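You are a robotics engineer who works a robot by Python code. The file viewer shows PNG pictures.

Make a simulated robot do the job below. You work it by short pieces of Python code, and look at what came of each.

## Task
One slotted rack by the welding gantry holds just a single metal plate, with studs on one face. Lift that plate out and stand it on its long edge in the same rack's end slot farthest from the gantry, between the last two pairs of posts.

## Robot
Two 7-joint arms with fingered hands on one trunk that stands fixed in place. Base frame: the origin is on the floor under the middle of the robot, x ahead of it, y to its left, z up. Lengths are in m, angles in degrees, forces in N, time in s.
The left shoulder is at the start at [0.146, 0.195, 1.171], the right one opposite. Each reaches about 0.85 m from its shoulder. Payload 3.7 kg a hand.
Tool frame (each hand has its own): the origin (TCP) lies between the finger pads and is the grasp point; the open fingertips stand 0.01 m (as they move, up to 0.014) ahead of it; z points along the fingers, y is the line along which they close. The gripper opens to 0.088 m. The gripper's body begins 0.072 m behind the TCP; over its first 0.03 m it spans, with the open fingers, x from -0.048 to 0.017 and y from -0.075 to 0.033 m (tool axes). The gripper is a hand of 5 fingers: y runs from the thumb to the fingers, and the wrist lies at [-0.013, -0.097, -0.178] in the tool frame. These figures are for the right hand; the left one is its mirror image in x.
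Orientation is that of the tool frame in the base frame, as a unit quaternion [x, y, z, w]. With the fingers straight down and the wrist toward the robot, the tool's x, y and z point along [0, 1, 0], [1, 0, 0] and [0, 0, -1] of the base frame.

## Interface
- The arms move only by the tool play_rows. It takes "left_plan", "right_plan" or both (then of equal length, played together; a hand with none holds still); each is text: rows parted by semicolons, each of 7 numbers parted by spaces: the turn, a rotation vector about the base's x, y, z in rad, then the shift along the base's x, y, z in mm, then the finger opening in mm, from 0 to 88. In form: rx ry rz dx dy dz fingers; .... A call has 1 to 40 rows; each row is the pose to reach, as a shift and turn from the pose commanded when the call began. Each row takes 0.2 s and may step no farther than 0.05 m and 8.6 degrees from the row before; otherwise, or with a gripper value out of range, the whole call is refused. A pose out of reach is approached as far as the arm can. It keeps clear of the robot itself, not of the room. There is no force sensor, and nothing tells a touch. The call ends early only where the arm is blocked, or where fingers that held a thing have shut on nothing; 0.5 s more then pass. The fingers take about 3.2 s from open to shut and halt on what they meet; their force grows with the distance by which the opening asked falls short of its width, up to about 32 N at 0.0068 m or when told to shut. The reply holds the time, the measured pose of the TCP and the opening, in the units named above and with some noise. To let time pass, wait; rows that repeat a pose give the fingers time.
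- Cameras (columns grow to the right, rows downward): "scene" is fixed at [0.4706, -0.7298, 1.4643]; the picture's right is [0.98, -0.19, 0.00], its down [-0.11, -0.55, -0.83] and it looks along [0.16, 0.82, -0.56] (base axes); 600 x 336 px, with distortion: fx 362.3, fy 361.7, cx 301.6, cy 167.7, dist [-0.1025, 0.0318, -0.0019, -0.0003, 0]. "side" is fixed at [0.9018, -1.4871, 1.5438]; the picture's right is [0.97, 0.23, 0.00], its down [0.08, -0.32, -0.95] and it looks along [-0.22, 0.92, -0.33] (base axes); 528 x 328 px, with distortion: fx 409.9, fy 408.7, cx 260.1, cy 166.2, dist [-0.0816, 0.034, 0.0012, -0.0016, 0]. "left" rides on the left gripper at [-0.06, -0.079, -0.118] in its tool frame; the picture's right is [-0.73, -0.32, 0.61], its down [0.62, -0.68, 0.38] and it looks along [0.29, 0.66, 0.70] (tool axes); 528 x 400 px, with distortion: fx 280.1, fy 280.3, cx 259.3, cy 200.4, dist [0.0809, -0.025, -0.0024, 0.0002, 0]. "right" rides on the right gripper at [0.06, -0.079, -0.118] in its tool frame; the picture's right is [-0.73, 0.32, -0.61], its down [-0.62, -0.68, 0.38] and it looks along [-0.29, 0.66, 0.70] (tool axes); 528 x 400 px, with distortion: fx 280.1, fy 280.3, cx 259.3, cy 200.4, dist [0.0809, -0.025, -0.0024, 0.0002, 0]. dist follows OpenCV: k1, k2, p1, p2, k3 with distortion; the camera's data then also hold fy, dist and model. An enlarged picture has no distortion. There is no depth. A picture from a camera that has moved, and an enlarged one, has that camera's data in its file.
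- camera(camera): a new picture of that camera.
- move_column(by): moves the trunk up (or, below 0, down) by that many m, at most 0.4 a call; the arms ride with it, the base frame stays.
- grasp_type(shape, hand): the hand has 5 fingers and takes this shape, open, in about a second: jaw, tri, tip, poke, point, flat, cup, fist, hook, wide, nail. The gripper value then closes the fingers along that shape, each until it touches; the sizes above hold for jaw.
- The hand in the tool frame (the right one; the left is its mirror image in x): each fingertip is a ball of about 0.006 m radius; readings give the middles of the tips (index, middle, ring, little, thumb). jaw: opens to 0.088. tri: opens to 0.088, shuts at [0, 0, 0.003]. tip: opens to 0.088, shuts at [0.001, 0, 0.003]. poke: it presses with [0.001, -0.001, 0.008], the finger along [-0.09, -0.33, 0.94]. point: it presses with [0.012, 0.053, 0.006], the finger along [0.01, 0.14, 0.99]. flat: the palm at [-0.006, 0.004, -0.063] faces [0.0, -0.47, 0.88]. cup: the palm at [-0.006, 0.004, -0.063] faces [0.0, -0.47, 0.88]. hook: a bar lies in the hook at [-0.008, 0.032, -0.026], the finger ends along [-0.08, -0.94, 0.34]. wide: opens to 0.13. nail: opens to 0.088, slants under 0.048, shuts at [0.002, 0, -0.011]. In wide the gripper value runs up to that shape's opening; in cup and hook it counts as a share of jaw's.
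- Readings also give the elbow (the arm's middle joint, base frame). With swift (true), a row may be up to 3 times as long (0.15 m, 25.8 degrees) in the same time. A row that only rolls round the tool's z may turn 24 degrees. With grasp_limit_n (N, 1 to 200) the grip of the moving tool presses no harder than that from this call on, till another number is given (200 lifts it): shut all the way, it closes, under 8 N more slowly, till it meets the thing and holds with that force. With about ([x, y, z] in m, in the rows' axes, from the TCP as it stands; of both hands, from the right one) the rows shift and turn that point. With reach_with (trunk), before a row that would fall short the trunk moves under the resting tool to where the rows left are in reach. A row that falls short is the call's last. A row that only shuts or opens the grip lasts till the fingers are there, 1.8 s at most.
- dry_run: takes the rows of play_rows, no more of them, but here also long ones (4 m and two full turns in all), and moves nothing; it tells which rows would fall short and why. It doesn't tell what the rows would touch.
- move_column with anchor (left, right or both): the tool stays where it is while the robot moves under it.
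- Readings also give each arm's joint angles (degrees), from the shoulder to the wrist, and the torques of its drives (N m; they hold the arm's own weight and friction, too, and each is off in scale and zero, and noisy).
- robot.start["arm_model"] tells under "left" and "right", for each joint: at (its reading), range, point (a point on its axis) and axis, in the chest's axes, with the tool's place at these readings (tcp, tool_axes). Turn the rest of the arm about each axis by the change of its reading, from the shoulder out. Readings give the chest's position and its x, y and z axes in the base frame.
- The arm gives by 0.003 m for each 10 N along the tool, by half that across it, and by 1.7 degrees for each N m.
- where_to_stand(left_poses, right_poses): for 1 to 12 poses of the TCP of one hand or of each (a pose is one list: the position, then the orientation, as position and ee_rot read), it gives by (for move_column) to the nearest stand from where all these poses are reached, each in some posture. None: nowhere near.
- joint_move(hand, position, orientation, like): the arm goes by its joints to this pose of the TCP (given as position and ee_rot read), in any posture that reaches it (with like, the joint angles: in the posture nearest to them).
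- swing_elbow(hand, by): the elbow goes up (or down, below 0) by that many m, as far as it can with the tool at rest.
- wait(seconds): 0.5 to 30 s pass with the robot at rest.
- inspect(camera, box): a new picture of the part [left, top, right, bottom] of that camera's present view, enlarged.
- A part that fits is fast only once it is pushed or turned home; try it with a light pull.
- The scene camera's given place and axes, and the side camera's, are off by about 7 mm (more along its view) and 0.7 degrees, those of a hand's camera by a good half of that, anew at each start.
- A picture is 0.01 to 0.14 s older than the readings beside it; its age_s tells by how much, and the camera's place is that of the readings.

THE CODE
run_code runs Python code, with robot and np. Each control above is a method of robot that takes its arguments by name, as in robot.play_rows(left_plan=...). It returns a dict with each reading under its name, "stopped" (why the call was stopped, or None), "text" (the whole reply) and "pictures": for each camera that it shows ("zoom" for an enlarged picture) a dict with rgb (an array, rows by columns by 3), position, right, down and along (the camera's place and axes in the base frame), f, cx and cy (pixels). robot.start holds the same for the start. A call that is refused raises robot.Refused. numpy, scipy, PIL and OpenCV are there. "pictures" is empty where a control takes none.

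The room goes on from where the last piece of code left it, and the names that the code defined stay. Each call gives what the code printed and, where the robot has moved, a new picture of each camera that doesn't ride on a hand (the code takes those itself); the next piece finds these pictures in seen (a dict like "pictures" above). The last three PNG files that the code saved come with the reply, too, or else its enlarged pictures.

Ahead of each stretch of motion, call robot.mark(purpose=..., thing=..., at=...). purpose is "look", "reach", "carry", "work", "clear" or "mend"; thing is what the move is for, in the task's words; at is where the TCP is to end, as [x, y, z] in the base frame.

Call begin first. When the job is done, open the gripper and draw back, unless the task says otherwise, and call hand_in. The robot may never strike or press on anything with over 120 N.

Request:
begin()

```text
The code runs in /workdir/runs/start0.
clock: 0.0
left_position: [0.5765, 0.1795, 1.1801]
left_ee_rot: [0.707, 0.707, 0.0, 0.0]
left_finger_gap: 0.0877
left_shape: jaw
left_fingertips: [[-0.0054, 0.0492, 0.002], [0.0092, 0.0497, 0.0025], [0.0234, 0.0508, 0.0], [0.0364, 0.0477, -0.016], [0.0002, -0.0498, 0.0008]]
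left_joint angles: [99.4, 43.1, -40.5, 117.9, 65.6, -115.2, 54.7]
left_joint torques: [10.45, 1.52, 7.14, -0.75, -0.17, 0.47, -0.08]
left_elbow: [0.4021, 0.4073, 1.1505]
right_position: [0.5127, -0.3194, 1.1205]
right_ee_rot: [0.707, 0.707, 0.001, 0.001]
right_finger_gap: 0.0877
right_shape: jaw
right_fingertips: [[0.0049, 0.0494, 0.0017], [-0.0089, 0.05, 0.0028], [-0.0229, 0.0502, -0.0001], [-0.0363, 0.0481, -0.016], [0.0002, -0.0501, 0.0012]]
right_joint angles: [25.0, 108.7, 9.8, 129.3, 88.7, -62.7, 46.3]
right_joint torques: [6.43, 11.59, 7.75, -3.05, -0.34, 0.29, 0.09]
right_elbow: [0.1598, -0.5104, 1.282]
trunk travel left (down, up): [-0.192, 0.224]
chest position: [0.1275, 0.0, 1.1775]
chest axes: [[0.9461, 0.0, -0.3239], [0.0, 1.0, 0.0], [0.3239, 0.0, 0.9461]]
at 0 s; pictures: scene, side
```

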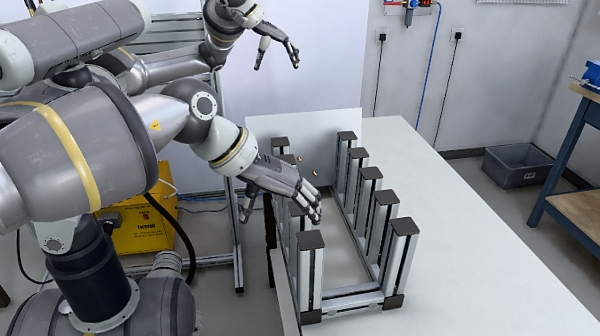

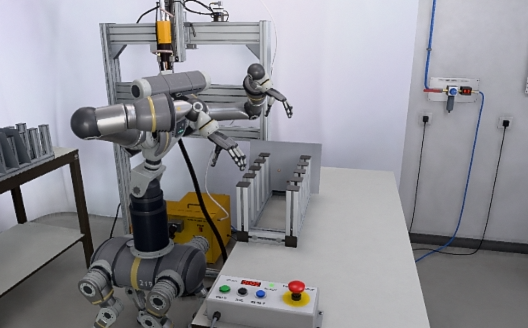

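```python
import json
print({k:v for k,v in robot.start.items() if k not in ('pictures','text')})
from PIL import Image
def save(p,name,scale=1):
    im=Image.fromarray(p['rgb'])
    if scale!=1: im=im.resize((int(im.width*scale),int(im.height*scale)),Image.LANCZOS)
    im.save(name)
z1=robot.inspect(camera='scene',box=[230,90,440,336])['pictures']
print({k:{a:b for a,b in v.items() if a!='rgb'} for k,v in z1.items()}, z1['zoom']['rgb'].shape)
z2=robot.inspect(camera='side',box=[220,125,340,255])['pictures']
print({k:{a:b for a,b in v.items() if a!='rgb'} for k,v in z2.items()}, z2['zoom']['rgb'].shape)
save(z1['zoom'],'z1.png');save(z2['zoom'],'z2.png')
```

```text
{'stopped': None, 'clock': 0.0, 'left_position': [0.5765, 0.1795, 1.1801], 'left_ee_rot': [0.707, 0.707, 0.0, 0.0], 'left_finger_gap': 0.0877, 'left_shape': 'jaw', 'left_fingertips': [[-0.0054, 0.0492, 0.002], [0.0092, 0.0497, 0.0025], [0.0234, 0.0508, 0.0], [0.0364, 0.0477, -0.016], [0.0002, -0.0498, 0.0008]], 'left_joint angles': [99.4, 43.1, -40.5, 117.9, 65.6, -115.2, 54.7], 'left_joint torques': [10.45, 1.52, 7.14, -0.75, -0.17, 0.47, -0.08], 'left_elbow': [0.4021, 0.4073, 1.1505], 'right_position': [0.5127, -0.3194, 1.1205], 'right_ee_rot': [0.707, 0.707, 0.001, 0.001], 'right_finger_gap': 0.0877, 'right_shape': 'jaw', 'right_fingertips': [[0.0049, 0.0494, 0.0017], [-0.0089, 0.05, 0.0028], [-0.0229, 0.0502, -0.0001], [-0.0363, 0.0481, -0.016], [0.0002, -0.0501, 0.0012]], 'right_joint angles': [25.0, 108.7, 9.8, 129.3, 88.7, -62.7, 46.3], 'right_joint torques': [6.43, 11.59, 7.75, -3.05, -0.34, 0.29, 0.09], 'right_elbow': [0.1598, -0.5104, 1.282], 'trunk travel left (down, up)': [-0.192, 0.224], 'chest position': [0.1275, 0.0, 1.1775], 'chest axes': [[0.9461, 0.0, -0.3239], [0.0, 1.0, 0.0], [0.3239, 0.0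, 0.9461]], 'arm_model': {'left': {'at': [99.41, 43.1, -40.54, 117.85, 65.58, -115.17, 54.72], 'range': [[-66.0, 170.0], [-23.0, 147.0], [-147.0, 147.0], [2.0, 144.0], [-164.0, 164.0], [-115.0, 115.0], [-172.0, 172.0]], 'point': [[0.02, 0.125, 0.0], [0.02, 0.195, 0.0], [0.0919, 0.2632, 0.0119], [0.2691, 0.4081, 0.0644], [0.2869, 0.347, 0.1451], [0.2745, 0.1926, 0.2853], [0.3201, 0.1926, 0.2545]], 'axis': [[0.0, -1.0, 0.0], [-0.1635, 0.0, 0.9865], [-0.7203, -0.6833, -0.1194], [0.6185, -0.5549, -0.5564], [0.059, 0.7389, -0.6713], [-0.4577, -0.5776, -0.676], [-0.828, 0.0, 0.5607]], 'slides': [False, False, False, False, False, False, False], 'tcp': [0.4238, 0.18, 0.1484], 'tool_axes': [[-0.0001, 1.0, 0.0], [0.9461, 0.0001, 0.3239], [0.3239, 0.0, -0.9461]]}, 'right': {'at': [25.02, 108.71, 9.81, 129.3, 88.71, -62.69, 46.28], 'range': [[-66.0, 170.0], [-23.0, 147.0], [-147.0, 147.0], [2.0, 144.0], [-164.0, 164.0], [-115.0, 115.0], [-172.0, 172.0]], 'point': [[0.02, -0.125, 0.0], [0.02, -0.195, 0.0], [0.0065, -0.2896, 0.029], [-0.0004, -0.5086, 0.1136], [0.0833, -0.4664, 0.1558], [0.2345, -0.3322, 0.2084], [0.2801, -0.3322, 0.1775]], 'axis': [[0.0, -1.0, 0.0], [-0.9061, 0.0, -0.423], [-0.1357, -0.9472, 0.2906], [-0.5492, 0.316, 0.7736], [0.724, 0.6423, 0.2516], [0.4049, -0.691, 0.5988], [0.8284, 0.0, -0.5602]], 'slides': [False, False, False, False, False, False, False], 'tcp': [0.3839, -0.3196, 0.0716], 'tool_axes': [[0.0, 1.0, -0.0001], [0.9459, 0.0, 0.3244], [0.3244, -0.0001, -0.9459]]}}}
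{'zoom': {'position': array([ 0.4706, -0.7298,  1.4643]), 'right': array([ 0.9813, -0.1924,  0.    ]), 'down': array([-0.107 , -0.5456, -0.8312]), 'along': array([ 0.1599,  0.8157, -0.5559]), 'f': 472.3, 'cx': 254.1, 'cy': 103.1, 'age_s': 0.083}} (332, 600, 3)
{'zoom': {'position': array([ 0.9018, -1.4871,  1.5438]), 'right': array([0.9725, 0.2328, 0.    ]), 'down': array([ 0.076 , -0.3176, -0.9452]), 'along': array([-0.2201,  0.9192, -0.3266]), 'f': 1026.9, 'cx': 213.4, 'cy': 103.9, 'age_s': 0.087}} (328, 528, 3)
at 0 s; pictures: z1.png, z2.png
```

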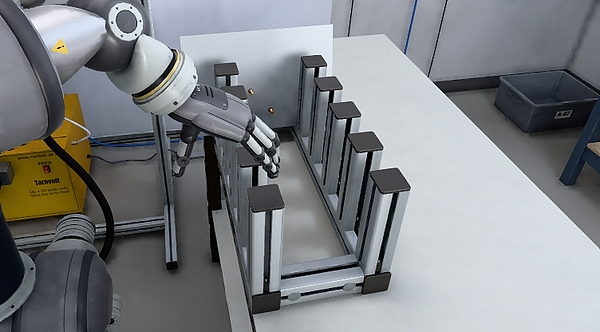

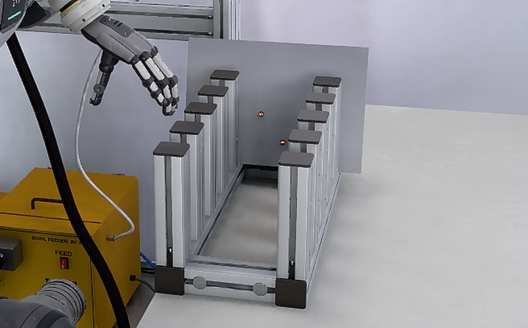

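```python
L0=robot.camera(camera='left')['pictures']['left'];R0=robot.camera(camera='right')['pictures']['right']
for p in (L0,R0): print({a:b for a,b in p.items() if a!='rgb'})
save(L0,'L0.png',2);save(R0,'R0.png',2)
```

```text
{'position': array([0.4962, 0.1195, 1.2979]), 'right': array([-0.3228, -0.7273, -0.6056]), 'down': array([-0.6817,  0.6226, -0.3843]), 'along': array([ 0.6564,  0.2888, -0.6969]), 'f': 280.1, 'cx': 259.3, 'cy': 200.4, 'fy': 280.3, 'dist': array([ 0.0809, -0.025 , -0.0024,  0.0002,  0.    ]), 'model': 'radial', 'age_s': 0.071}
{'position': array([ 0.4351, -0.2593,  1.2384]), 'right': array([ 0.3223, -0.7259,  0.6075]), 'down': array([-0.6817, -0.6233, -0.383 ]), 'along': array([ 0.6567, -0.2907, -0.6958]), 'f': 280.1, 'cx': 259.3, 'cy': 200.4, 'fy': 280.3, 'dist': array([ 0.0809, -0.025 , -0.0024,  0.0002,  0.    ]), 'model': 'radial', 'age_s': 0.095}
at 0 s; pictures: L0.png, R0.png
```

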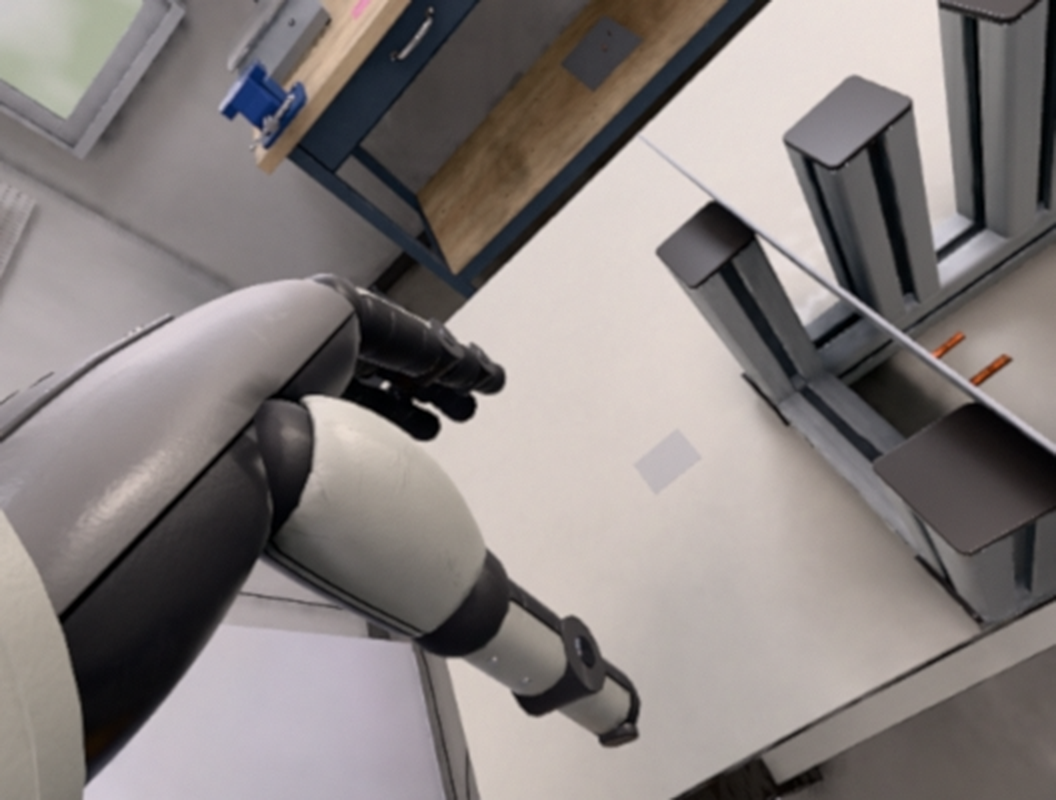

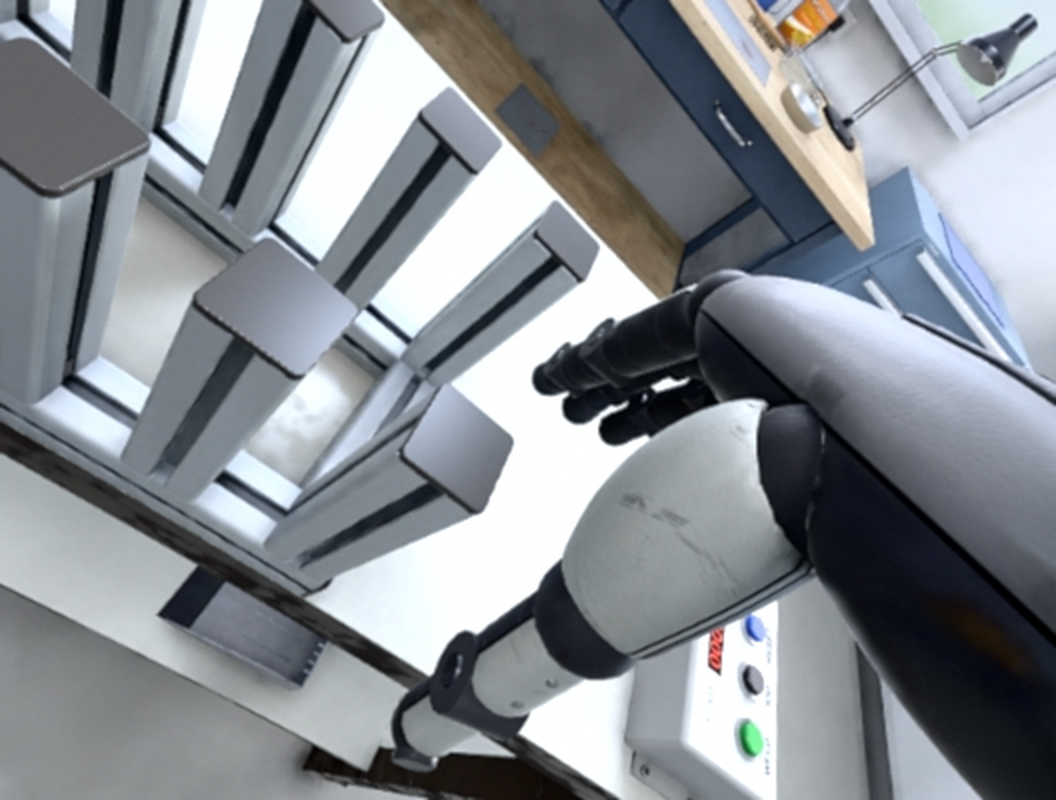

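```python
def zoom(cam,box,name,scale=2):
    p=robot.inspect(camera=cam,box=box)['pictures']['zoom']
    save(p,name,scale); 
    print(name,{a:b for a,b in p.items() if a!='rgb'},p['rgb'].shape)
    return p
za=zoom('scene',[235,95,385,180],'za.png')
zb=zoom('scene',[270,160,430,260],'zb.png')
zc=zoom('side',[0,100,110,200],'zc.png')
```

```text
za.png {'position': array([ 0.4706, -0.7298,  1.4643]), 'right': array([ 0.9813, -0.1924,  0.    ]), 'down': array([-0.107 , -0.5456, -0.8312]), 'along': array([ 0.1599,  0.8157, -0.5559]), 'f': 1402.2, 'cx': 266.8, 'cy': 283.9, 'age_s': 0.083} (332, 600, 3)
zb.png {'position': array([ 0.4706, -0.7298,  1.4643]), 'right': array([ 0.9813, -0.1924,  0.    ]), 'down': array([-0.107 , -0.5456, -0.8312]), 'along': array([ 0.1599,  0.8157, -0.5559]), 'f': 1176.0, 'cx': 138.9, 'cy': 25.1, 'age_s': 0.083} (332, 600, 3)
zc.png {'position': array([ 0.9018, -1.4871,  1.5438]), 'right': array([0.9725, 0.2328, 0.    ]), 'down': array([ 0.076 , -0.3176, -0.9452]), 'along': array([-0.2201,  0.9192, -0.3266]), 'f': 1305.5, 'cx': 893.8, 'cy': 218.2, 'age_s': 0.087} (328, 528, 3)
at 0 s; pictures: za.png, zb.png, zc.png
```

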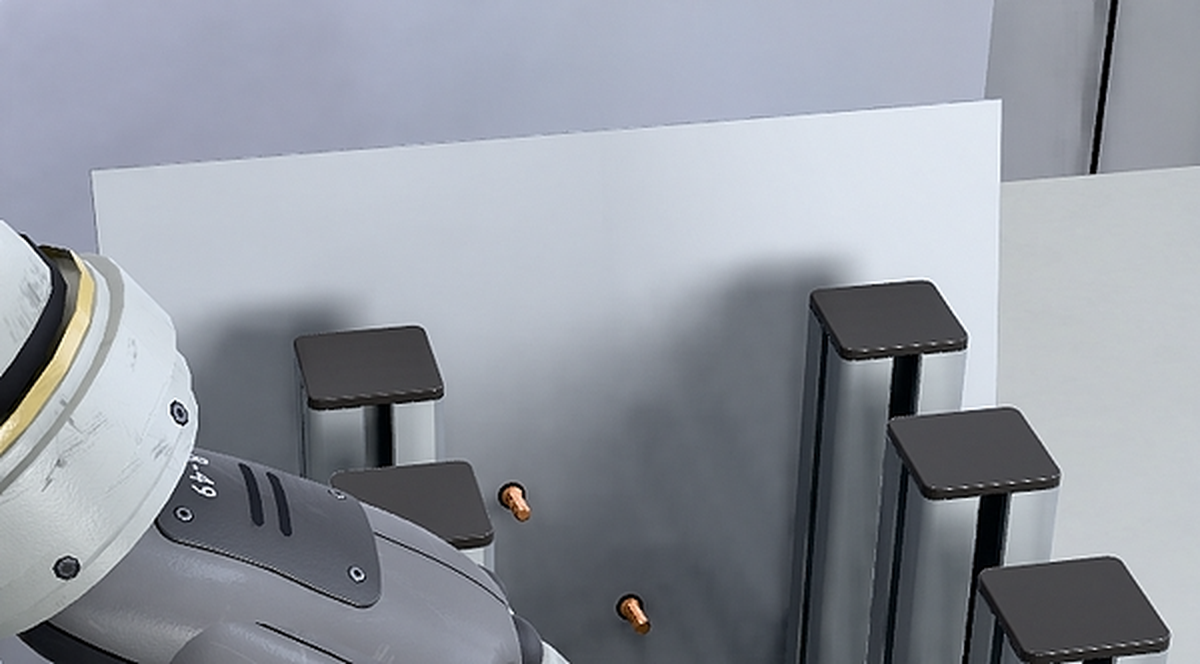

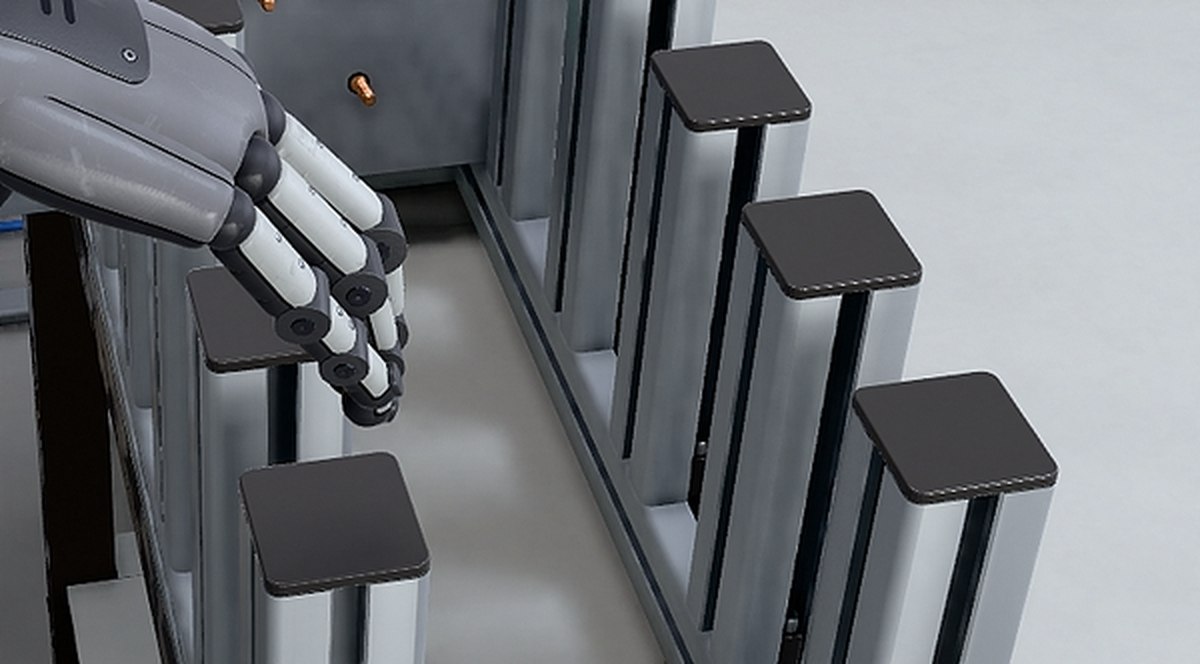

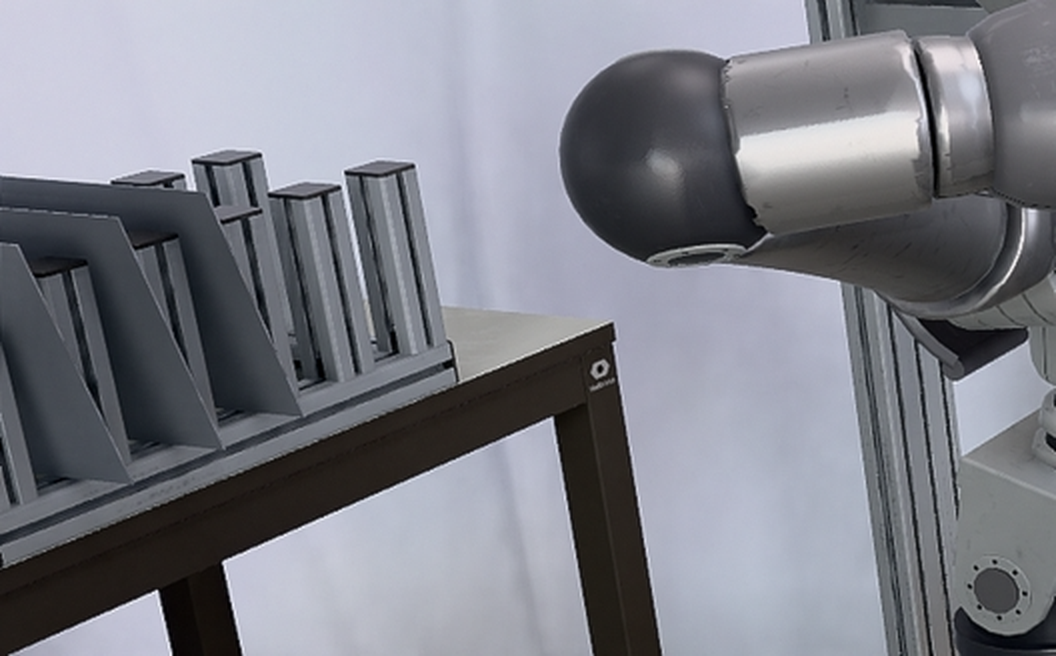

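```python
zd=zoom('side',[230,135,330,197],'zd.png')
ze=zoom('left',[300,0,528,300],'ze.png')
zf=zoom('right',[0,0,320,300],'zf.png')
```

```text
zd.png {'position': array([ 0.9018, -1.4871,  1.5438]), 'right': array([0.9725, 0.2328, 0.    ]), 'down': array([ 0.076 , -0.3176, -0.9452]), 'along': array([-0.2201,  0.9192, -0.3266]), 'f': 2158.0, 'cx': 158.5, 'cy': 165.2, 'age_s': 0.087} (328, 528, 3)
ze.png {'position': array([0.4962, 0.1195, 1.2979]), 'right': array([-0.3228, -0.7273, -0.6056]), 'down': array([-0.6817,  0.6226, -0.3843]), 'along': array([ 0.6564,  0.2888, -0.6969]), 'f': 383.7, 'cx': 173.0, 'cy': 264.0, 'age_s': 0.071} (399, 528, 3)
zf.png {'position': array([ 0.4351, -0.2593,  1.2384]), 'right': array([ 0.3223, -0.7259,  0.6075]), 'down': array([-0.6817, -0.6233, -0.383 ]), 'along': array([ 0.6567, -0.2907, -0.6958]), 'f': 384.2, 'cx': 355.4, 'cy': 264.0, 'age_s': 0.095} (399, 528, 3)
at 0 s; pictures: zd.png, ze.png, zf.png
```

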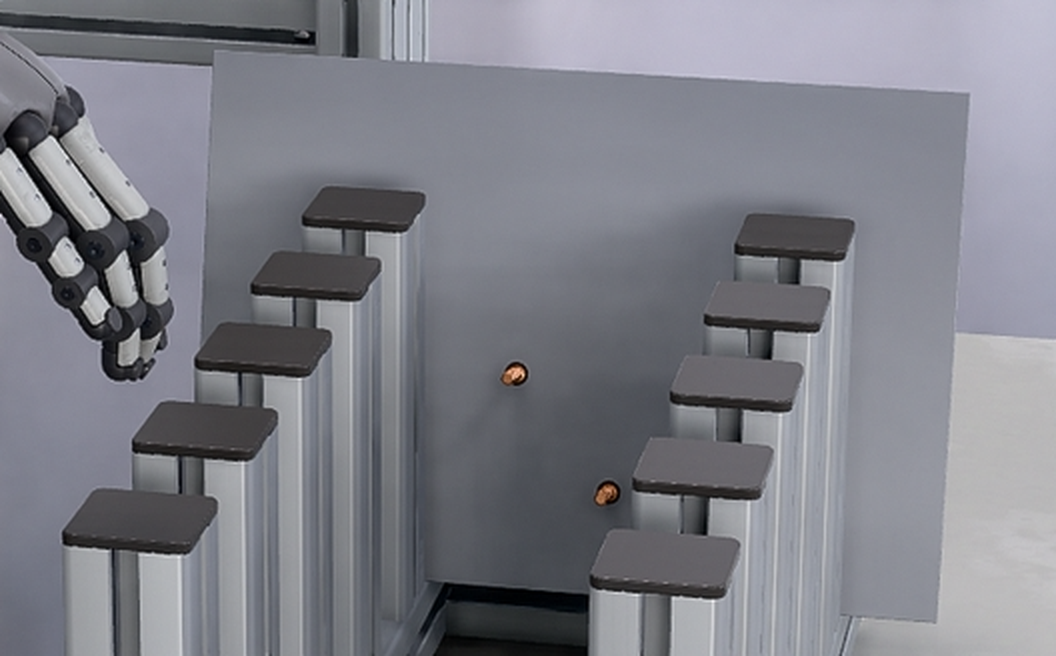

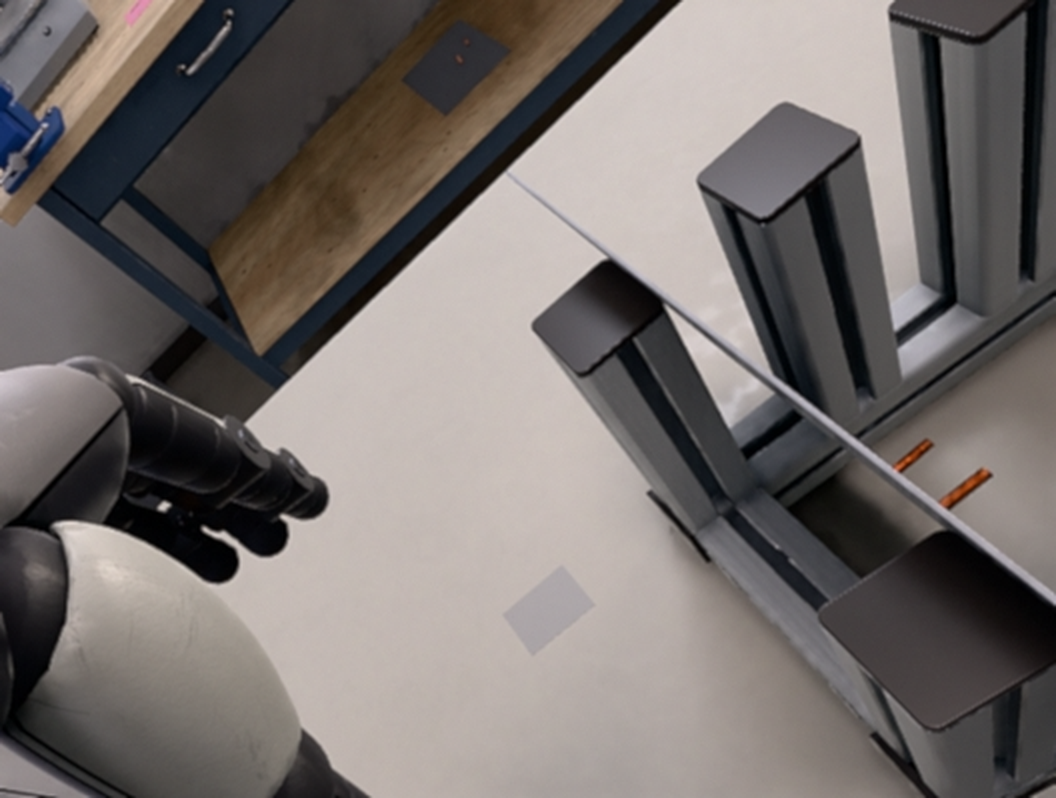

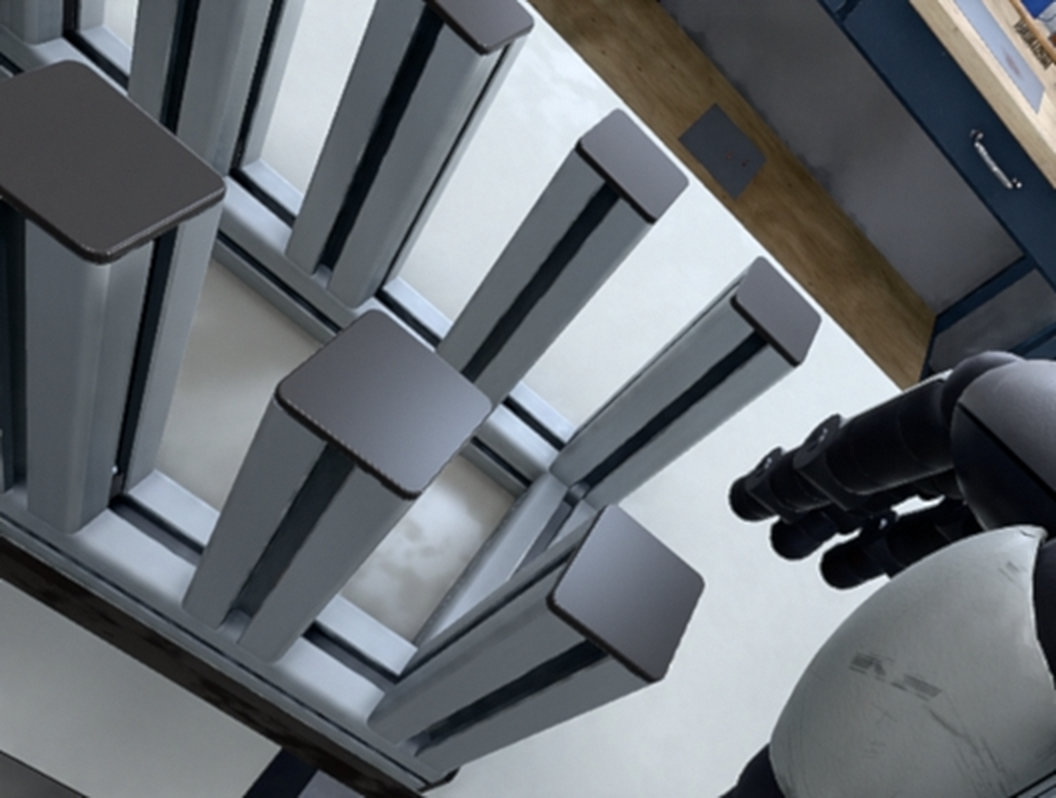

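```python
from scipy.optimize import least_squares
from scipy.spatial.transform import Rotation as Rot
def proj(p,X,corr=None):
    X=np.atleast_2d(X)
    Rm=np.array([p['right'],p['down'],p['along']]); pos=np.array(p['position'])
    if corr is not None:
        Rm=Rot.from_rotvec(corr[3:]).as_matrix()@Rm; pos=pos+np.array([p['right'],p['down'],p['along']]).T@corr[:3]
    c=(X-pos)@Rm.T
    x=c[:,0]/c[:,2];y=c[:,1]/c[:,2]
    if 'dist' in p:
        k1,k2,p1,p2,k3=p['dist'];r2=x*x+y*y;d=1+k1*r2+k2*r2**2+k3*r2**3
        x,y=x*d+2*p1*x*y+p2*(r2+2*x*x),y*d+p1*(r2+2*y*y)+2*p2*x*y
    return np.c_[p['f']*x+p['cx'],p.get('fy',p['f'])*y+p['cy']]
# corner order given as (sx,sy)
A=[(-1,1),(1,1),(1,-1),(-1,-1)]
obs=[]
def add(p,cam,ij,pts,order=A):
    for s,uv in zip(order,pts):
        if uv is not None: obs.append((p,cam,('cap',ij,s),(np.array(uv)+0.5)/2-0.5))
add(za,'scene',(4,0),[(293,337),(422,324),(445,392),(309,404)])
add(za,'scene',(4,1),[(808,290),(933,278),(970,340),(841,354)])
add(za,'scene',(3,1),[(886,418),(1019,404),(1063,477),(925,493)])
add(zb,'scene',(2,1),[(649,52),(769,39),(813,110),(689,125)])
add(zb,'scene',(1,1),[(740,203),(868,188),(925,275),(790,293)])
add(zb,'scene',(0,1),[(850,389),(991,370),(1061,476),(913,498)])
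add(zb,'scene',(0,0),[(238,470),(390,450),(432,568),(269,591)])
for ij,pts in {(4,0):[(323,185),(428,191),(408,225),(300,219)],(3,0):[(274,250),(383,257),(361,294),(249,288)],(2,0):[(220,322),(334,328),(309,369),(193,362)],(1,0):[(160,401),(279,408),(252,452),(130,446)],(0,0):[(94,488),(220,496),(190,545),(60,537)],(4,1):[(747,212),(856,219),(845,254),(733,247)],(3,1):[(717,280),(832,287),(820,325),(702,318)],(2,1):[(685,354),(805,361),(792,404),(668,396)],(1,1):[(650,436),(776,444),(760,491),(631,483)],(0,1):[(610,528),(742,537),(724,590),(588,581)]}.items(): add(zd,'side',ij,pts)
add(ze,'left',(5,1),[(580,376),(530,325),(608,256),None])
add(ze,'left',(4,1),[(763,221),(695,181),(785,98),(864,137)])
add(ze,'left',(5,0),[(928,733),(815,610),(944,527),None])
add(zf,'right',(0,0),[(549,598),(610,502),(708,582),(657,684)])
add(zf,'right',(1,0),[(275,388),(375,305),(494,405),(412,495)])
add(zf,'right',(2,0),[None,(75,56),(229,186),(100,258)])
add(zf,'right',(0,1),[(735,297),(761,254),(822,320),(800,364)])
add(zf,'right',(1,1),[(579,145),(619,106),(690,182),(655,219)])
def addp(p,cam,name,uv): obs.append((p,cam,('pl',name),(np.array(uv)+0.5)/2-0.5))
addp(za,'scene',(-1,1),(90,170));addp(za,'scene',(1,1),(1001,99))
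addp(zd,'side',(-1,1),(214,51));addp(zd,'side',(1,1),(969,94));addp(zd,'side',(1,0),(936,623))
addp(ze,'left',(1,1),(507,172))
cams=['scene','side','left','right']
def rackR(q): return Rot.from_euler('z',q[2]).as_matrix()
def pt(q,k):
    x0,y0,yaw,zt,pitch,sep,w=q[:7]
    if k[0]=='cap':
        (i,j),s=k[1],k[2]
        return np.array([x0,y0,zt])+rackR(q)@np.array([(j-.5)*sep+s[0]*w/2,i*pitch+s[1]*w/2,0])
    px,py,pz,pyaw,lean,Lp,Hp=q[7:14]
    Rp=Rot.from_euler('ZX',[pyaw,-lean]).as_matrix()
    a,b=k[1]
    return np.array([px,py,pz])+Rp@np.array([a*Lp/2,0,(b-1)*Hp])
def corr(q,c): i=14+6*cams.index(c); return q[i:i+6]
lines=[(ze,'left',(-1,1),(1,1),(1050,594)),(ze,'left',(-1,1),(1,1),(800,400)),(zd,'side',(-1,0),(1,0),(430,581)),(zd,'side',(-1,0),(1,0),(585,593)),(zb,'scene',(-1,0),(1,0),(370,175)),(zb,'scene',(-1,0),(1,0),(484,162)),(zb,'scene',(-1,0),(1,0),(30,213))]
def res(q):
    r=[]
    for p,c,k,uv in obs: r+=list((proj(p,pt(q,k),corr(q,c))[0]-uv)/0.8)
    for p,c,a,b,uv in lines:
        u=proj(p,[pt(q,('pl',a)),pt(q,('pl',b))],corr(q,c)); d=u[1]-u[0]; d/=np.linalg.norm(d); e=(np.array(uv)+.5)/2-.5-u[0]
        r.append((d[0]*e[1]-d[1]*e[0])/1.0)
    for c in cams:
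        s=1 if c in('scene','side') else .55
        r+=list(corr(q,c)[:3]/(0.005*s))+list(corr(q,c)[3:]/(np.radians(.5)*s))
    return np.array(r)
q0=np.r_[0.64,-0.28,0,1.05,0.08,0.16,0.04, 0.64,0.1,1.1,0,0.1,0.3,0.2,np.zeros(24)]
S=least_squares(res,q0);q=S.x
cov=np.linalg.inv(S.jac.T@S.jac)
np.set_printoptions(precision=4,suppress=True,linewidth=150)
print(q[:14]);print(np.sqrt(np.diag(cov))[:14]);print(q[14:].reshape(4,6));print(np.sqrt(np.mean(S.fun**2)),np.abs(S.fun).max())
for k in [(-1,1),(1,1),(-1,0),(1,0)]: print(k,pt(q,('pl',k)))
for i in range(6): print(i,pt(q,('cap',(i,0),(0,0))),pt(q,('cap',(i,1),(0,0))))
```

```text
[ 0.6422 -0.319   0.0098  1.0633  0.0803  0.1603  0.0394  0.6293  0.07    1.1003  0.0094  0.2457  0.2903  0.1997]
[0.0018 0.0018 0.0023 0.002  0.0003 0.0005 0.0002 0.002  0.0022 0.002  0.0035 0.0133 0.0011 0.001 ]
[[-0.     -0.009   0.0042 -0.0067  0.0052  0.0076]
 [-0.006   0.0002 -0.0017  0.0011 -0.0009 -0.0054]
 [-0.0018 -0.0001 -0.0021 -0.0005 -0.004  -0.0011]
 [-0.0003  0.0018  0.0048 -0.0034 -0.003   0.008 ]]
0.9710886707475304 3.195446819458816
(-1, 1) [0.4841 0.0686 1.1003]
(1, 1) [0.7744 0.0714 1.1003]
(-1, 0) [0.4846 0.0201 0.9066]
(1, 0) [0.7748 0.0228 0.9066]
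0 [ 0.5621 -0.3198  1.0633] [ 0.7224 -0.3182  1.0633]
1 [ 0.5613 -0.2395  1.0633] [ 0.7216 -0.2379  1.0633]
2 [ 0.5605 -0.1592  1.0633] [ 0.7208 -0.1576  1.0633]
3 [ 0.5597 -0.0789  1.0633] [ 0.72   -0.0774  1.0633]
4 [0.5589 0.0013 1.0633] [0.7192 0.0029 1.0633]
5 [0.5581 0.0816 1.0633] [0.7184 0.0832 1.0633]
at 0 s; pictures: none, as the robot has not moved
```

```python
yaw=q[2]
def toolR(lean,yaw=yaw):
    base=np.array([[-1,0,0],[0,1,0],[0,0,-1]]).T
    return Rot.from_euler('ZX',[yaw,-lean])*Rot.from_matrix(base)
lean0=np.radians(13.8)
top=np.array(q[7:10])
Rg=toolR(lean0); zg=Rg.as_matrix()[:,2]
G=top+0.025*zg
print(G,Rg.as_matrix())
pre=G-0.07*zg
poses=[(pre,Rg),(G,Rg),(np.array([0.63,0.042,1.275]),toolR(0)),(np.array([0.633,-0.279,1.275]),toolR(0)),(np.array([0.633,-0.279,1.08]),toolR(0)),(G+[0.003,-0.321,0],Rg),(pre+[0.003,-0.321,0],Rg)]
print(robot.where_to_stand(right_poses=[list(map(float,np.r_[p,r.as_quat()])) for p,r in poses])['text'])
P0=np.array(robot.start['right_position']);Q0=Rot.from_quat(robot.start['right_ee_rot'])
def rows(ps,P0,Q0):
    return '; '.join(' '.join('%.4f'%v for v in (r*Q0.inv()).as_rotvec())+' '+' '.join('%.1f'%v for v in (p-P0)*1000)+' %.1f'%g for p,r,g in ps)
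print(robot.dry_run(right_plan=rows([(p,r,50) for p,r in poses],P0,Q0))['text'])
```

```text
[0.6293 0.064  1.076 ] [[-1.     -0.0096  0.0023]
 [-0.0098  0.9711 -0.2385]
 [ 0.     -0.2385 -0.9711]]
by: -0.1
right hand would fall short: row 1, 2, 3, 4 (row 1: joint 2 at its end (1 is at the shoulder); short by 0.117 m and 26.0 degrees; another posture of the arm reaches the last pose; with reach_with the robot looks for a place from which the rows are in reach)
right fingertips at the last pose, as now bent (base frame): [[0.627, -0.194, 1.13], [0.641, -0.193, 1.129], [0.655, -0.192, 1.132], [0.668, -0.19, 1.148], [0.633, -0.289, 1.155]]
at 0 s; pictures: scene, side
```

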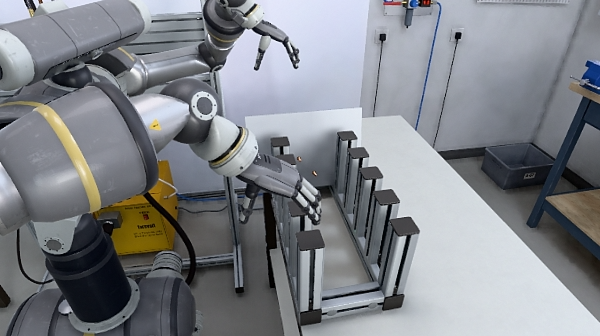

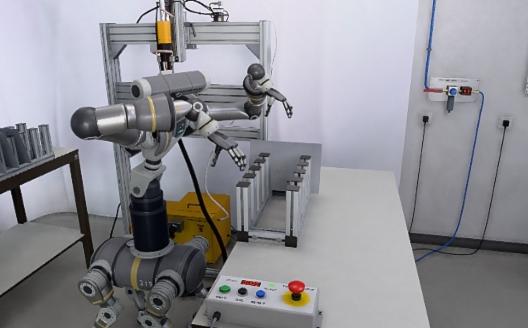

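```python
AM=robot.start['arm_model']
Cp=np.array(robot.start['chest position']);Cax=np.array(robot.start['chest axes']).T
def fk(h,a,Cp=Cp,Cax=Cax):
    m=AM[h];R=np.eye(3);t=np.zeros(3);pts=[]
    for i in range(7):
        ax=np.array(m['axis'][i]);p=np.array(m['point'][i])
        pts.append(Cp+Cax@(R@p+t))
        Ri=Rot.from_rotvec(ax/np.linalg.norm(ax)*np.radians(a[i]-m['at'][i])).as_matrix()
        t=R@(p-Ri@p)+t;R=R@Ri
    return Cp+Cax@(R@np.array(m['tcp'])+t),Cax@R@np.array(m['tool_axes']).T,np.array(pts)
for h in('left','right'): print(*fk(h,AM[h]['at']),sep='\n')
def ik(h,P,Rr,a0,reg=1e-4,**k):
    lo,hi=np.array(AM[h]['range']).T
    def f(a):
        p,R,_=fk(h,a,**k)
        return np.r_[(p-P),0.2*Rot.from_matrix(R@Rr.as_matrix().T).as_rotvec(),reg*np.radians(a-a0)*10]
    s=least_squares(f,np.clip(a0,lo+1.01,hi-1.01),bounds=(lo+1,hi-1),x_scale=57.)
    return s.x,np.linalg.norm(s.fun[:6])
def toolR(lean,tilt=0,yaw=yaw,h='right'):
    base=np.array([[-1,0,0],[0,1,0],[0,0,-1]]).T if h=='right' else np.array([[1,0,0],[0,-1,0],[0,0,-1]]).T
    return Rot.from_euler('ZXY',[yaw,-lean,-tilt])*Rot.from_matrix(base)
for h in('right','left'):
  for td in (0,15,25,35,45):
    t=np.radians(td)
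    ps=[(pre,lean0),(G,lean0),(np.array([0.63,0.042,1.085]),0),(np.array([0.63,0.042,1.275]),0),(np.array([0.633,-0.279,1.275]),0),(np.array([0.633,-0.279,1.08]),0),(G+[0.003,-0.321,0],lean0)]
    sh=fk(h,AM[h]['at'])[2][1]
    w=np.array([-0.013 if h=='right' else 0.013,-0.097,-0.178])
    print(h,td,np.array([np.linalg.norm(p+toolR(l,t,h=h).apply(w)-sh) for p,l in ps]))
```

```text
[0.5765 0.18   1.1806]
[[-0.0001  1.      0.    ]
 [ 1.      0.0001  0.    ]
 [ 0.     -0.     -1.    ]]
[[0.1464 0.125  1.171 ]
 [0.1464 0.195  1.171 ]
 [0.2183 0.2632 1.159 ]
 [0.403  0.4081 1.1513]
 [0.4459 0.347  1.2219]
 [0.4796 0.1926 1.3585]
 [0.5128 0.1926 1.3146]]
[ 0.5139 -0.3196  1.1209]
[[-0.      1.      0.0005]
 [ 1.      0.     -0.0001]
 [-0.0001  0.0005 -1.    ]]
[[ 0.1464 -0.125   1.171 ]
 [ 0.1464 -0.195   1.171 ]
 [ 0.143  -0.2896  1.2028]
 [ 0.1639 -0.5086  1.2851]
 [ 0.2568 -0.4664  1.2979]
 [ 0.4169 -0.3322  1.2987]
 [ 0.45   -0.3322  1.2547]]
right 0 [0.5701 0.5474 0.525  0.5888 0.6023 0.5393 0.522 ]
right 15 [0.5288 0.5046 0.4805 0.5486 0.563  0.4961 0.4774]
right 25 [0.4999 0.4755 0.4509 0.5197 0.5349 0.4675 0.448 ]
right 35 [0.4709 0.447  0.4224 0.4899 0.5061 0.4403 0.4201]
right 45 [0.4425 0.4201 0.3962 0.4602 0.4773 0.4155 0.3949]
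left 0 [0.5099 0.4976 0.5072 0.573  0.6857 0.6311 0.5915]
left 15 [0.4642 0.4511 0.4614 0.5319 0.6518 0.5949 0.5533]
left 25 [0.4331 0.4204 0.4306 0.5022 0.6278 0.5715 0.5299]
left 35 [0.4026 0.3914 0.401  0.4716 0.6036 0.5496 0.5092]
left 45 [0.3738 0.3653 0.3736 0.4408 0.5799 0.5302 0.4923]
at 0 s; pictures: none, as the robot has not moved
```

```python
def path_for(td):
    t=np.radians(td)
    return [(P0+[0,0.02,0.05],Q0),(pre+[0,0,0.01],toolR(lean0,t)),(G,toolR(lean0,t)),(np.array([0.63,0.042,1.095]),toolR(0,t)),(np.array([0.63,0.042,1.275]),toolR(0,t)),(np.array([0.633,-0.279,1.275]),toolR(0,t)),(np.array([0.633,-0.279,1.09]),toolR(0,t)),(G+[0.003,-0.321,0],toolR(lean0,t)),(pre+[0.003,-0.321,0],toolR(lean0,t))]
for td in (0,10,20,30,40):
    print(td,robot.dry_run(right_plan=rows([(p,r,50) for p,r in path_for(td)],P0,Q0))['text'].split('\n')[0])
rng=np.random.default_rng(0)
lo,hi=np.array(AM['right']['range']).T
for td in (0,20):
    sols=[]
    for k in range(25):
        a,e=ik('right',G,toolR(lean0,np.radians(td)),rng.uniform(lo,hi),reg=1e-6)
        if e<1e-3: sols.append(np.r_[a,fk('right',a)[2][3]])
    sols=np.array(sols);print(td);print(np.round(sols[np.argsort(sols[:,-1])],2))
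```

```text
0 right hand would fall short: row 2, 3, 4, 5, 6 (row 2: joint 2 at its end (1 is at the shoulder); short by 0.119 m and 27.0 degrees; another posture of the arm reaches the last pose; with reach_with the robot looks for a place from which the rows are in reach)
10 right hand would fall short: row 2, 3, 4, 5, 6 (row 2: joint 2 at its end (1 is at the shoulder); short by 0.112 m and 26.0 degrees; another posture of the arm reaches the last pose; with reach_with the robot looks for a place from which the rows are in reach)
20 right hand would fall short: row 2, 3, 4, 5, 6 (row 2: joint 2 at its end (1 is at the shoulder); short by 0.104 m and 25.0 degrees; another posture of the arm reaches the last pose; with reach_with the robot looks for a place from which the rows are in reach)
30 right hand would fall short: row 2, 3, 4, 5, 6 (row 2: joint 2 at its end (1 is at the shoulder); short by 0.098 m and 24.0 degrees; another posture of the arm reaches the last pose; with reach_with the robot looks for a place from which the rows are in reach)
40 right hand would fall short: row 2, 3, 4, 5 (row 2: joint 2 at its end (1 is at the shoulder); short by 0.091 m and 23.0 degrees; another posture of the arm reaches the last pose; with reach_with the robot looks for a place from which the rows are in reach)
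0
[[  96.62    4.51  -50.02   74.15   76.6  -102.2   -28.15    0.48   -0.2     1.12]
 [  98.08    5.68  -52.78   74.15   79.21 -100.22  -27.72    0.48   -0.2     1.13]
 [ 100.17    7.17  -56.58   74.19  -97.29   97.53  152.75    0.48   -0.21    1.14]
 [ 102.19    8.38  -60.16   74.15   85.89  -95.    -27.03    0.48   -0.22    1.15]
 [ 130.21   11.86 -105.8    74.17  -53.63   66.15  144.63    0.46   -0.24    1.28]
 [ 136.01    9.72 -115.45   74.17  -43.27   61.23  139.77    0.45   -0.22    1.31]]
20
[[  79.69   -6.57  -29.38   91.59 -139.23  114.    135.48    0.45   -0.14    1.03]
 [  81.32   -3.85  -32.54   91.59 -135.11  111.69  138.19    0.45   -0.16    1.04]
 [  90.56    7.08  -47.93   91.54   61.46  -99.31  -32.28    0.47   -0.21    1.09]
 [ 109.72   17.4   -74.87   91.54   82.42  -77.42  -25.2     0.47   -0.27    1.18]
 [ 110.99   17.73  -76.55   91.58  -96.4    76.1   154.99    0.47   -0.27    1.19]
 [ 133.81   17.08 -106.75   91.54  106.16  -52.71  -27.23    0.45   -0.27    1.3 ]
 [ 145.03   12.14 -122.14   91.56  -57.2    41.04  145.51    0.42   -0.24    1.35]]
at 0 s; pictures: scene, side
```

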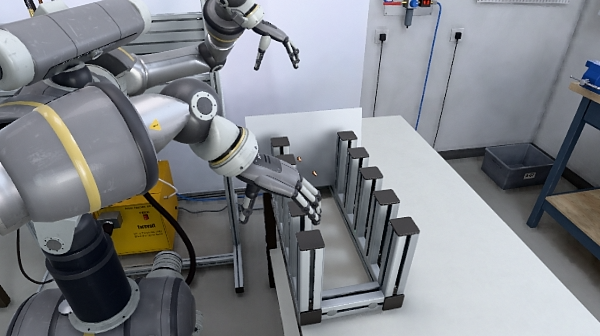

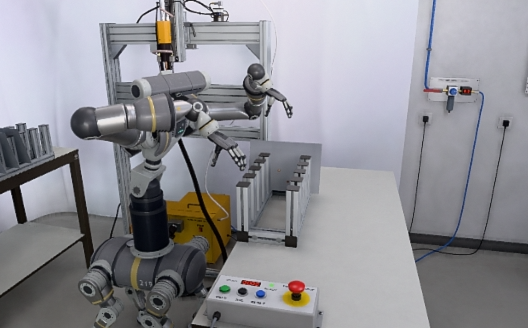

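```python
a_start=np.array(robot.start['right_joint angles'])
tips=np.array(robot.start['right_fingertips'])
for td in (0,15):
  for seed in ([110,12,-75,75,100,-82,-27],[125,12,-98,75,118,-70,-30]):
    t=np.radians(td)
    pre2=G-0.08*toolR(lean0,0).as_matrix()[:,2]
    a,e=ik('right',pre2,toolR(lean0,t),np.array(seed,float),reg=1e-5)
    print('tilt',td,np.round(a),e,fk('right',a)[2][3])
    for s in np.linspace(0,1,11):
        p,R,pts=fk('right',a_start+(a-a_start)*s)
        print('  ',round(s,1),p,'mintip',round((p+tips@R.T)[:,2].min(),3),'z',R[:,2],'elb',pts[3])
    for p,r in path_for(td)[2:]:
        a,e=ik('right',p,r,a,reg=1e-4)
        print('  ->',np.round(a),round(e,4),fk('right',a)[2][3])
```

```text
tilt 0 [119.   6. -73.  64. 103. -90. -28.] 3.4563993591235785e-08 [ 0.4734 -0.2023  1.2396]
   0.0 [ 0.5139 -0.3196  1.1207] mintip 1.118 z [ 0.      0.0001 -1.    ] elb [ 0.164  -0.5086  1.285 ]
   0.1 [ 0.5279 -0.3495  1.1129] mintip 1.109 z [ 0.0046  0.1287 -0.9917] elb [ 0.162  -0.5241  1.2269]
   0.2 [ 0.5465 -0.3575  1.0949] mintip 1.089 z [-0.0121  0.2513 -0.9678] elb [ 0.1794 -0.5275  1.1709]
   0.3 [ 0.5713 -0.3413  1.0752] mintip 1.067 z [-0.0525  0.3504 -0.9351] elb [ 0.2139 -0.5188  1.1237]
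   0.4 [ 0.6    -0.3024  1.0616] mintip 1.052 z [-0.1129  0.4089 -0.9056] elb [ 0.2614 -0.4984  1.091 ]
   0.5 [ 0.6271 -0.2453  1.0587] mintip 1.05 z [-0.1811  0.4148 -0.8917] elb [ 0.3158 -0.4671  1.0763]
   0.6 [ 0.6473 -0.1766  1.0672] mintip 1.061 z [-0.2376  0.3635 -0.9008] elb [ 0.3704 -0.4261  1.0811]
   0.7 [ 0.6569 -0.1036  1.0846] mintip 1.08 z [-0.2602  0.2588 -0.9302] elb [ 0.4185 -0.3772  1.104 ]
   0.8 [ 0.6553 -0.0329  1.1068] mintip 1.102 z [-0.2307  0.112  -0.9665] elb [ 0.4541 -0.3222  1.1418]
   0.9 [0.6448 0.0303 1.1303] mintip 1.122 z [-0.1413 -0.0601 -0.9881] elb [ 0.4731 -0.2632  1.1891]
   1.0 [0.6291 0.0831 1.1537] mintip 1.139 z [ 0.0024 -0.2385 -0.9711] elb [ 0.4734 -0.2023  1.2396]
  -> [112.  12. -76.  74.  99. -84. -28.] 0.0 [ 0.4772 -0.2364  1.1939]
  -> [107.  21. -69.  81. 104. -78. -30.] 0.0 [ 0.4676 -0.2871  1.1711]
  -> [126.  11. -63.  58. 112. -94. -32.] 0.0 [ 0.4598 -0.2332  1.2805]
  -> [ 128.   41.  -66.   52.  118. -114.  -59.] 0.0 [ 0.3981 -0.3911  1.2703]
  -> [106.  55. -68.  76. 118. -93. -63.] 0.0 [ 0.3624 -0.45    1.1728]
  -> [110.  51. -73.  82. 108. -95. -56.] 0.0 [ 0.3785 -0.4351  1.1823]
  -> [ 117.   46.  -72.   78.  110. -101.  -52.] 0.0 [ 0.3928 -0.4167  1.2135]
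tilt 0 [131.   8. -94.  64. 123. -79. -33.] 3.91604332395925e-08 [ 0.457  -0.209   1.2935]
   0.0 [ 0.5139 -0.3196  1.1207] mintip 1.118 z [ 0.      0.0001 -1.    ] elb [ 0.164  -0.5086  1.285 ]
   0.1 [ 0.5253 -0.3444  1.1081] mintip 1.103 z [-0.0133  0.1602 -0.987 ] elb [ 0.161  -0.5241  1.2269]
   0.2 [ 0.5433 -0.3438  1.088 ] mintip 1.08 z [-0.0434  0.3084 -0.9502] elb [ 0.1793 -0.5275  1.1715]
   0.3 [ 0.5679 -0.3176  1.0696] mintip 1.059 z [-0.0968  0.4207 -0.902 ] elb [ 0.2163 -0.5188  1.1267]
   0.4 [ 0.5952 -0.2694  1.06  ] mintip 1.049 z [-0.17    0.4788 -0.8613] elb [ 0.2666 -0.4983  1.0985]
   0.5 [ 0.6188 -0.2059  1.0618] mintip 1.053 z [-0.2474  0.4734 -0.8454] elb [ 0.3232 -0.467   1.0908]
   0.6 [ 0.6341 -0.1351  1.0734] mintip 1.067 z [-0.3054  0.4053 -0.8616] elb [ 0.378  -0.4265  1.1043]
   0.7 [ 0.6394 -0.0654  1.0907] mintip 1.085 z [-0.3199  0.2836 -0.904 ] elb [ 0.4237 -0.3783  1.1368]
   0.8 [ 0.6373 -0.0033  1.11  ] mintip 1.105 z [-0.274   0.1237 -0.9537] elb [ 0.4541 -0.3247  1.1836]
   0.9 [0.6324 0.0466 1.1301] mintip 1.122 z [-0.1633 -0.0564 -0.985 ] elb [ 0.4656 -0.2675  1.2383]
   1.0 [0.6291 0.0831 1.1537] mintip 1.139 z [ 0.0024 -0.2385 -0.9711] elb [ 0.457  -0.209   1.2935]
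  -> [125.  13. -97.  74. 118. -71. -32.] 0.0 [ 0.4656 -0.2402  1.2591]
  -> [121.  23. -91.  81. 122. -64. -36.] 0.0 [ 0.4568 -0.2983  1.2392]
  -> [136.  14. -84.  58. 131. -84. -38.] 0.0 [ 0.4396 -0.2466  1.3228]
  -> [ 136.   42.  -84.   52.  130. -108.  -63.] 0.0 [ 0.3826 -0.3967  1.2942]
  -> [119.  56. -88.  76. 128. -87. -67.] 0.0 [ 0.354  -0.4542  1.2084]
  -> [122.  52. -93.  82. 117. -87. -59.] 0.0 [ 0.3698 -0.4382  1.2221]
  -> [128.  48. -91.  78. 120. -93. -56.] 0.0 [ 0.3791 -0.4209  1.2517]
tilt 15 [120.  11. -74.  79.  94. -83. -27.] 8.816613104277668e-09 [ 0.4711 -0.2315  1.2411]
   0.0 [ 0.5139 -0.3196  1.1207] mintip 1.118 z [ 0.      0.0001 -1.    ] elb [ 0.164  -0.5086  1.285 ]
   0.1 [ 0.5262 -0.3441  1.1127] mintip 1.11 z [ 0.0162  0.1083 -0.994 ] elb [ 0.1612 -0.5237  1.2296]
   0.2 [ 0.5437 -0.3481  1.0968] mintip 1.094 z [ 0.0154  0.2091 -0.9778] elb [ 0.1769 -0.5277  1.1761]
   0.3 [ 0.5674 -0.3302  1.0804] mintip 1.076 z [-0.0032  0.289  -0.9573] elb [ 0.2092 -0.5207  1.1308]
   0.4 [ 0.5947 -0.2918  1.07  ] mintip 1.065 z [-0.0349  0.335  -0.9416] elb [ 0.2542 -0.503   1.0988]
   0.5 [ 0.6206 -0.2367  1.0691] mintip 1.063 z [-0.0687  0.3374 -0.9389] elb [ 0.3065 -0.4751  1.0839]
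   0.6 [ 0.6402 -0.1707  1.0782] mintip 1.07 z [-0.0876  0.2921 -0.9524] elb [ 0.3598 -0.4382  1.0875]
   0.7 [ 0.6501 -0.1001  1.0946] mintip 1.087 z [-0.0734  0.2015 -0.9767] elb [ 0.4077 -0.3938  1.1087]
   0.8 [ 0.6498 -0.0312  1.1146] mintip 1.11 z [-0.0116  0.0748 -0.9971] elb [ 0.4447 -0.3433  1.1446]
   0.9 [0.6415 0.031  1.1347] mintip 1.13 z [ 0.1026 -0.0741 -0.9919] elb [ 0.4666 -0.2886  1.1906]
   1.0 [0.6291 0.0831 1.1537] mintip 1.139 z [ 0.2611 -0.2278 -0.938 ] elb [ 0.4711 -0.2315  1.2411]
  -> [112.  17. -78.  87.  89. -77. -26.] 0.0 [ 0.4727 -0.2624  1.1971]
  -> [108.  26. -71.  94.  93. -69. -28.] 0.0 [ 0.4588 -0.3138  1.1735]
  -> [125.  17. -64.  74. 104. -85. -31.] 0.0 [ 0.4555 -0.267   1.2758]
  -> [ 122.   48.  -56.   69.  113. -104.  -60.] 0.0 [ 0.3776 -0.4256  1.2419]
  -> [ 99.  61. -60.  89. 112. -82. -66.] 0.0 [ 0.3288 -0.4746  1.1557]
  -> [103.  57. -65.  95. 100. -86. -58.] 0.0 [ 0.3506 -0.4594  1.1635]
  -> [111.  52. -64.  91. 102. -93. -55.] 0.0 [ 0.3705 -0.442   1.1925]
tilt 15 [134.  13. -96.  79. 113. -68. -31.] 1.2135573548385085e-08 [ 0.4478 -0.2378  1.3089]
   0.0 [ 0.5139 -0.3196  1.1207] mintip 1.118 z [ 0.      0.0001 -1.    ] elb [ 0.164  -0.5086  1.285 ]
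   0.1 [ 0.5246 -0.3386  1.1099] mintip 1.106 z [ 0.0069  0.1429 -0.9897] elb [ 0.1599 -0.5237  1.2296]
   0.2 [ 0.5424 -0.334   1.0937] mintip 1.089 z [ 0.0001  0.2734 -0.9619] elb [ 0.1767 -0.5277  1.1768]
   0.3 [ 0.5667 -0.3059  1.0801] mintip 1.075 z [-0.0258  0.3726 -0.9276] elb [ 0.2118 -0.5206  1.1342]
   0.4 [ 0.593  -0.2575  1.0748] mintip 1.068 z [-0.0671  0.4261 -0.9022] elb [ 0.2603 -0.5027  1.1077]
   0.5 [ 0.6155 -0.1947  1.0796] mintip 1.07 z [-0.1098  0.4255 -0.8983] elb [ 0.3151 -0.4749  1.1012]
   0.6 [ 0.6294 -0.1251  1.092 ] mintip 1.081 z [-0.1332  0.3691 -0.9198] elb [ 0.3686 -0.4384  1.1155]
   0.7 [ 0.6338 -0.0565  1.1078] mintip 1.098 z [-0.1159  0.2626 -0.9579] elb [ 0.4134 -0.3947  1.1486]
   0.8 [0.6315 0.004  1.1231] mintip 1.117 z [-0.043   0.117  -0.9922] elb [ 0.4437 -0.3455  1.1961]
   0.9 [0.6281 0.0513 1.1372] mintip 1.133 z [ 0.0871 -0.0523 -0.9948] elb [ 0.4556 -0.2926  1.2519]
   1.0 [0.6291 0.0831 1.1537] mintip 1.139 z [ 0.2611 -0.2278 -0.938 ] elb [ 0.4478 -0.2378  1.3089]
  -> [ 129.   17. -100.   87.  106.  -60.  -28.] 0.0 [ 0.456  -0.2637  1.2763]
  -> [125.  28. -95.  94. 109. -52. -32.] 0.0 [ 0.4439 -0.3227  1.254 ]
  -> [138.  20. -85.  74. 122. -72. -37.] 0.0 [ 0.4272 -0.283   1.3294]
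  -> [136.  51. -83.  69. 127. -95. -65.] 0.0 [ 0.3493 -0.4368  1.2807]
  -> [120.  64. -89.  89. 123. -73. -71.] 0.0 [ 0.3162 -0.4809  1.2041]
  -> [123.  59. -93.  95. 110. -75. -62.] 0.0 [ 0.3373 -0.4652  1.2183]
  -> [129.  55. -90.  91. 114. -82. -59.] 0.0 [ 0.349  -0.4499  1.2464]
at 0 s; pictures: none, as the robot has not moved
```

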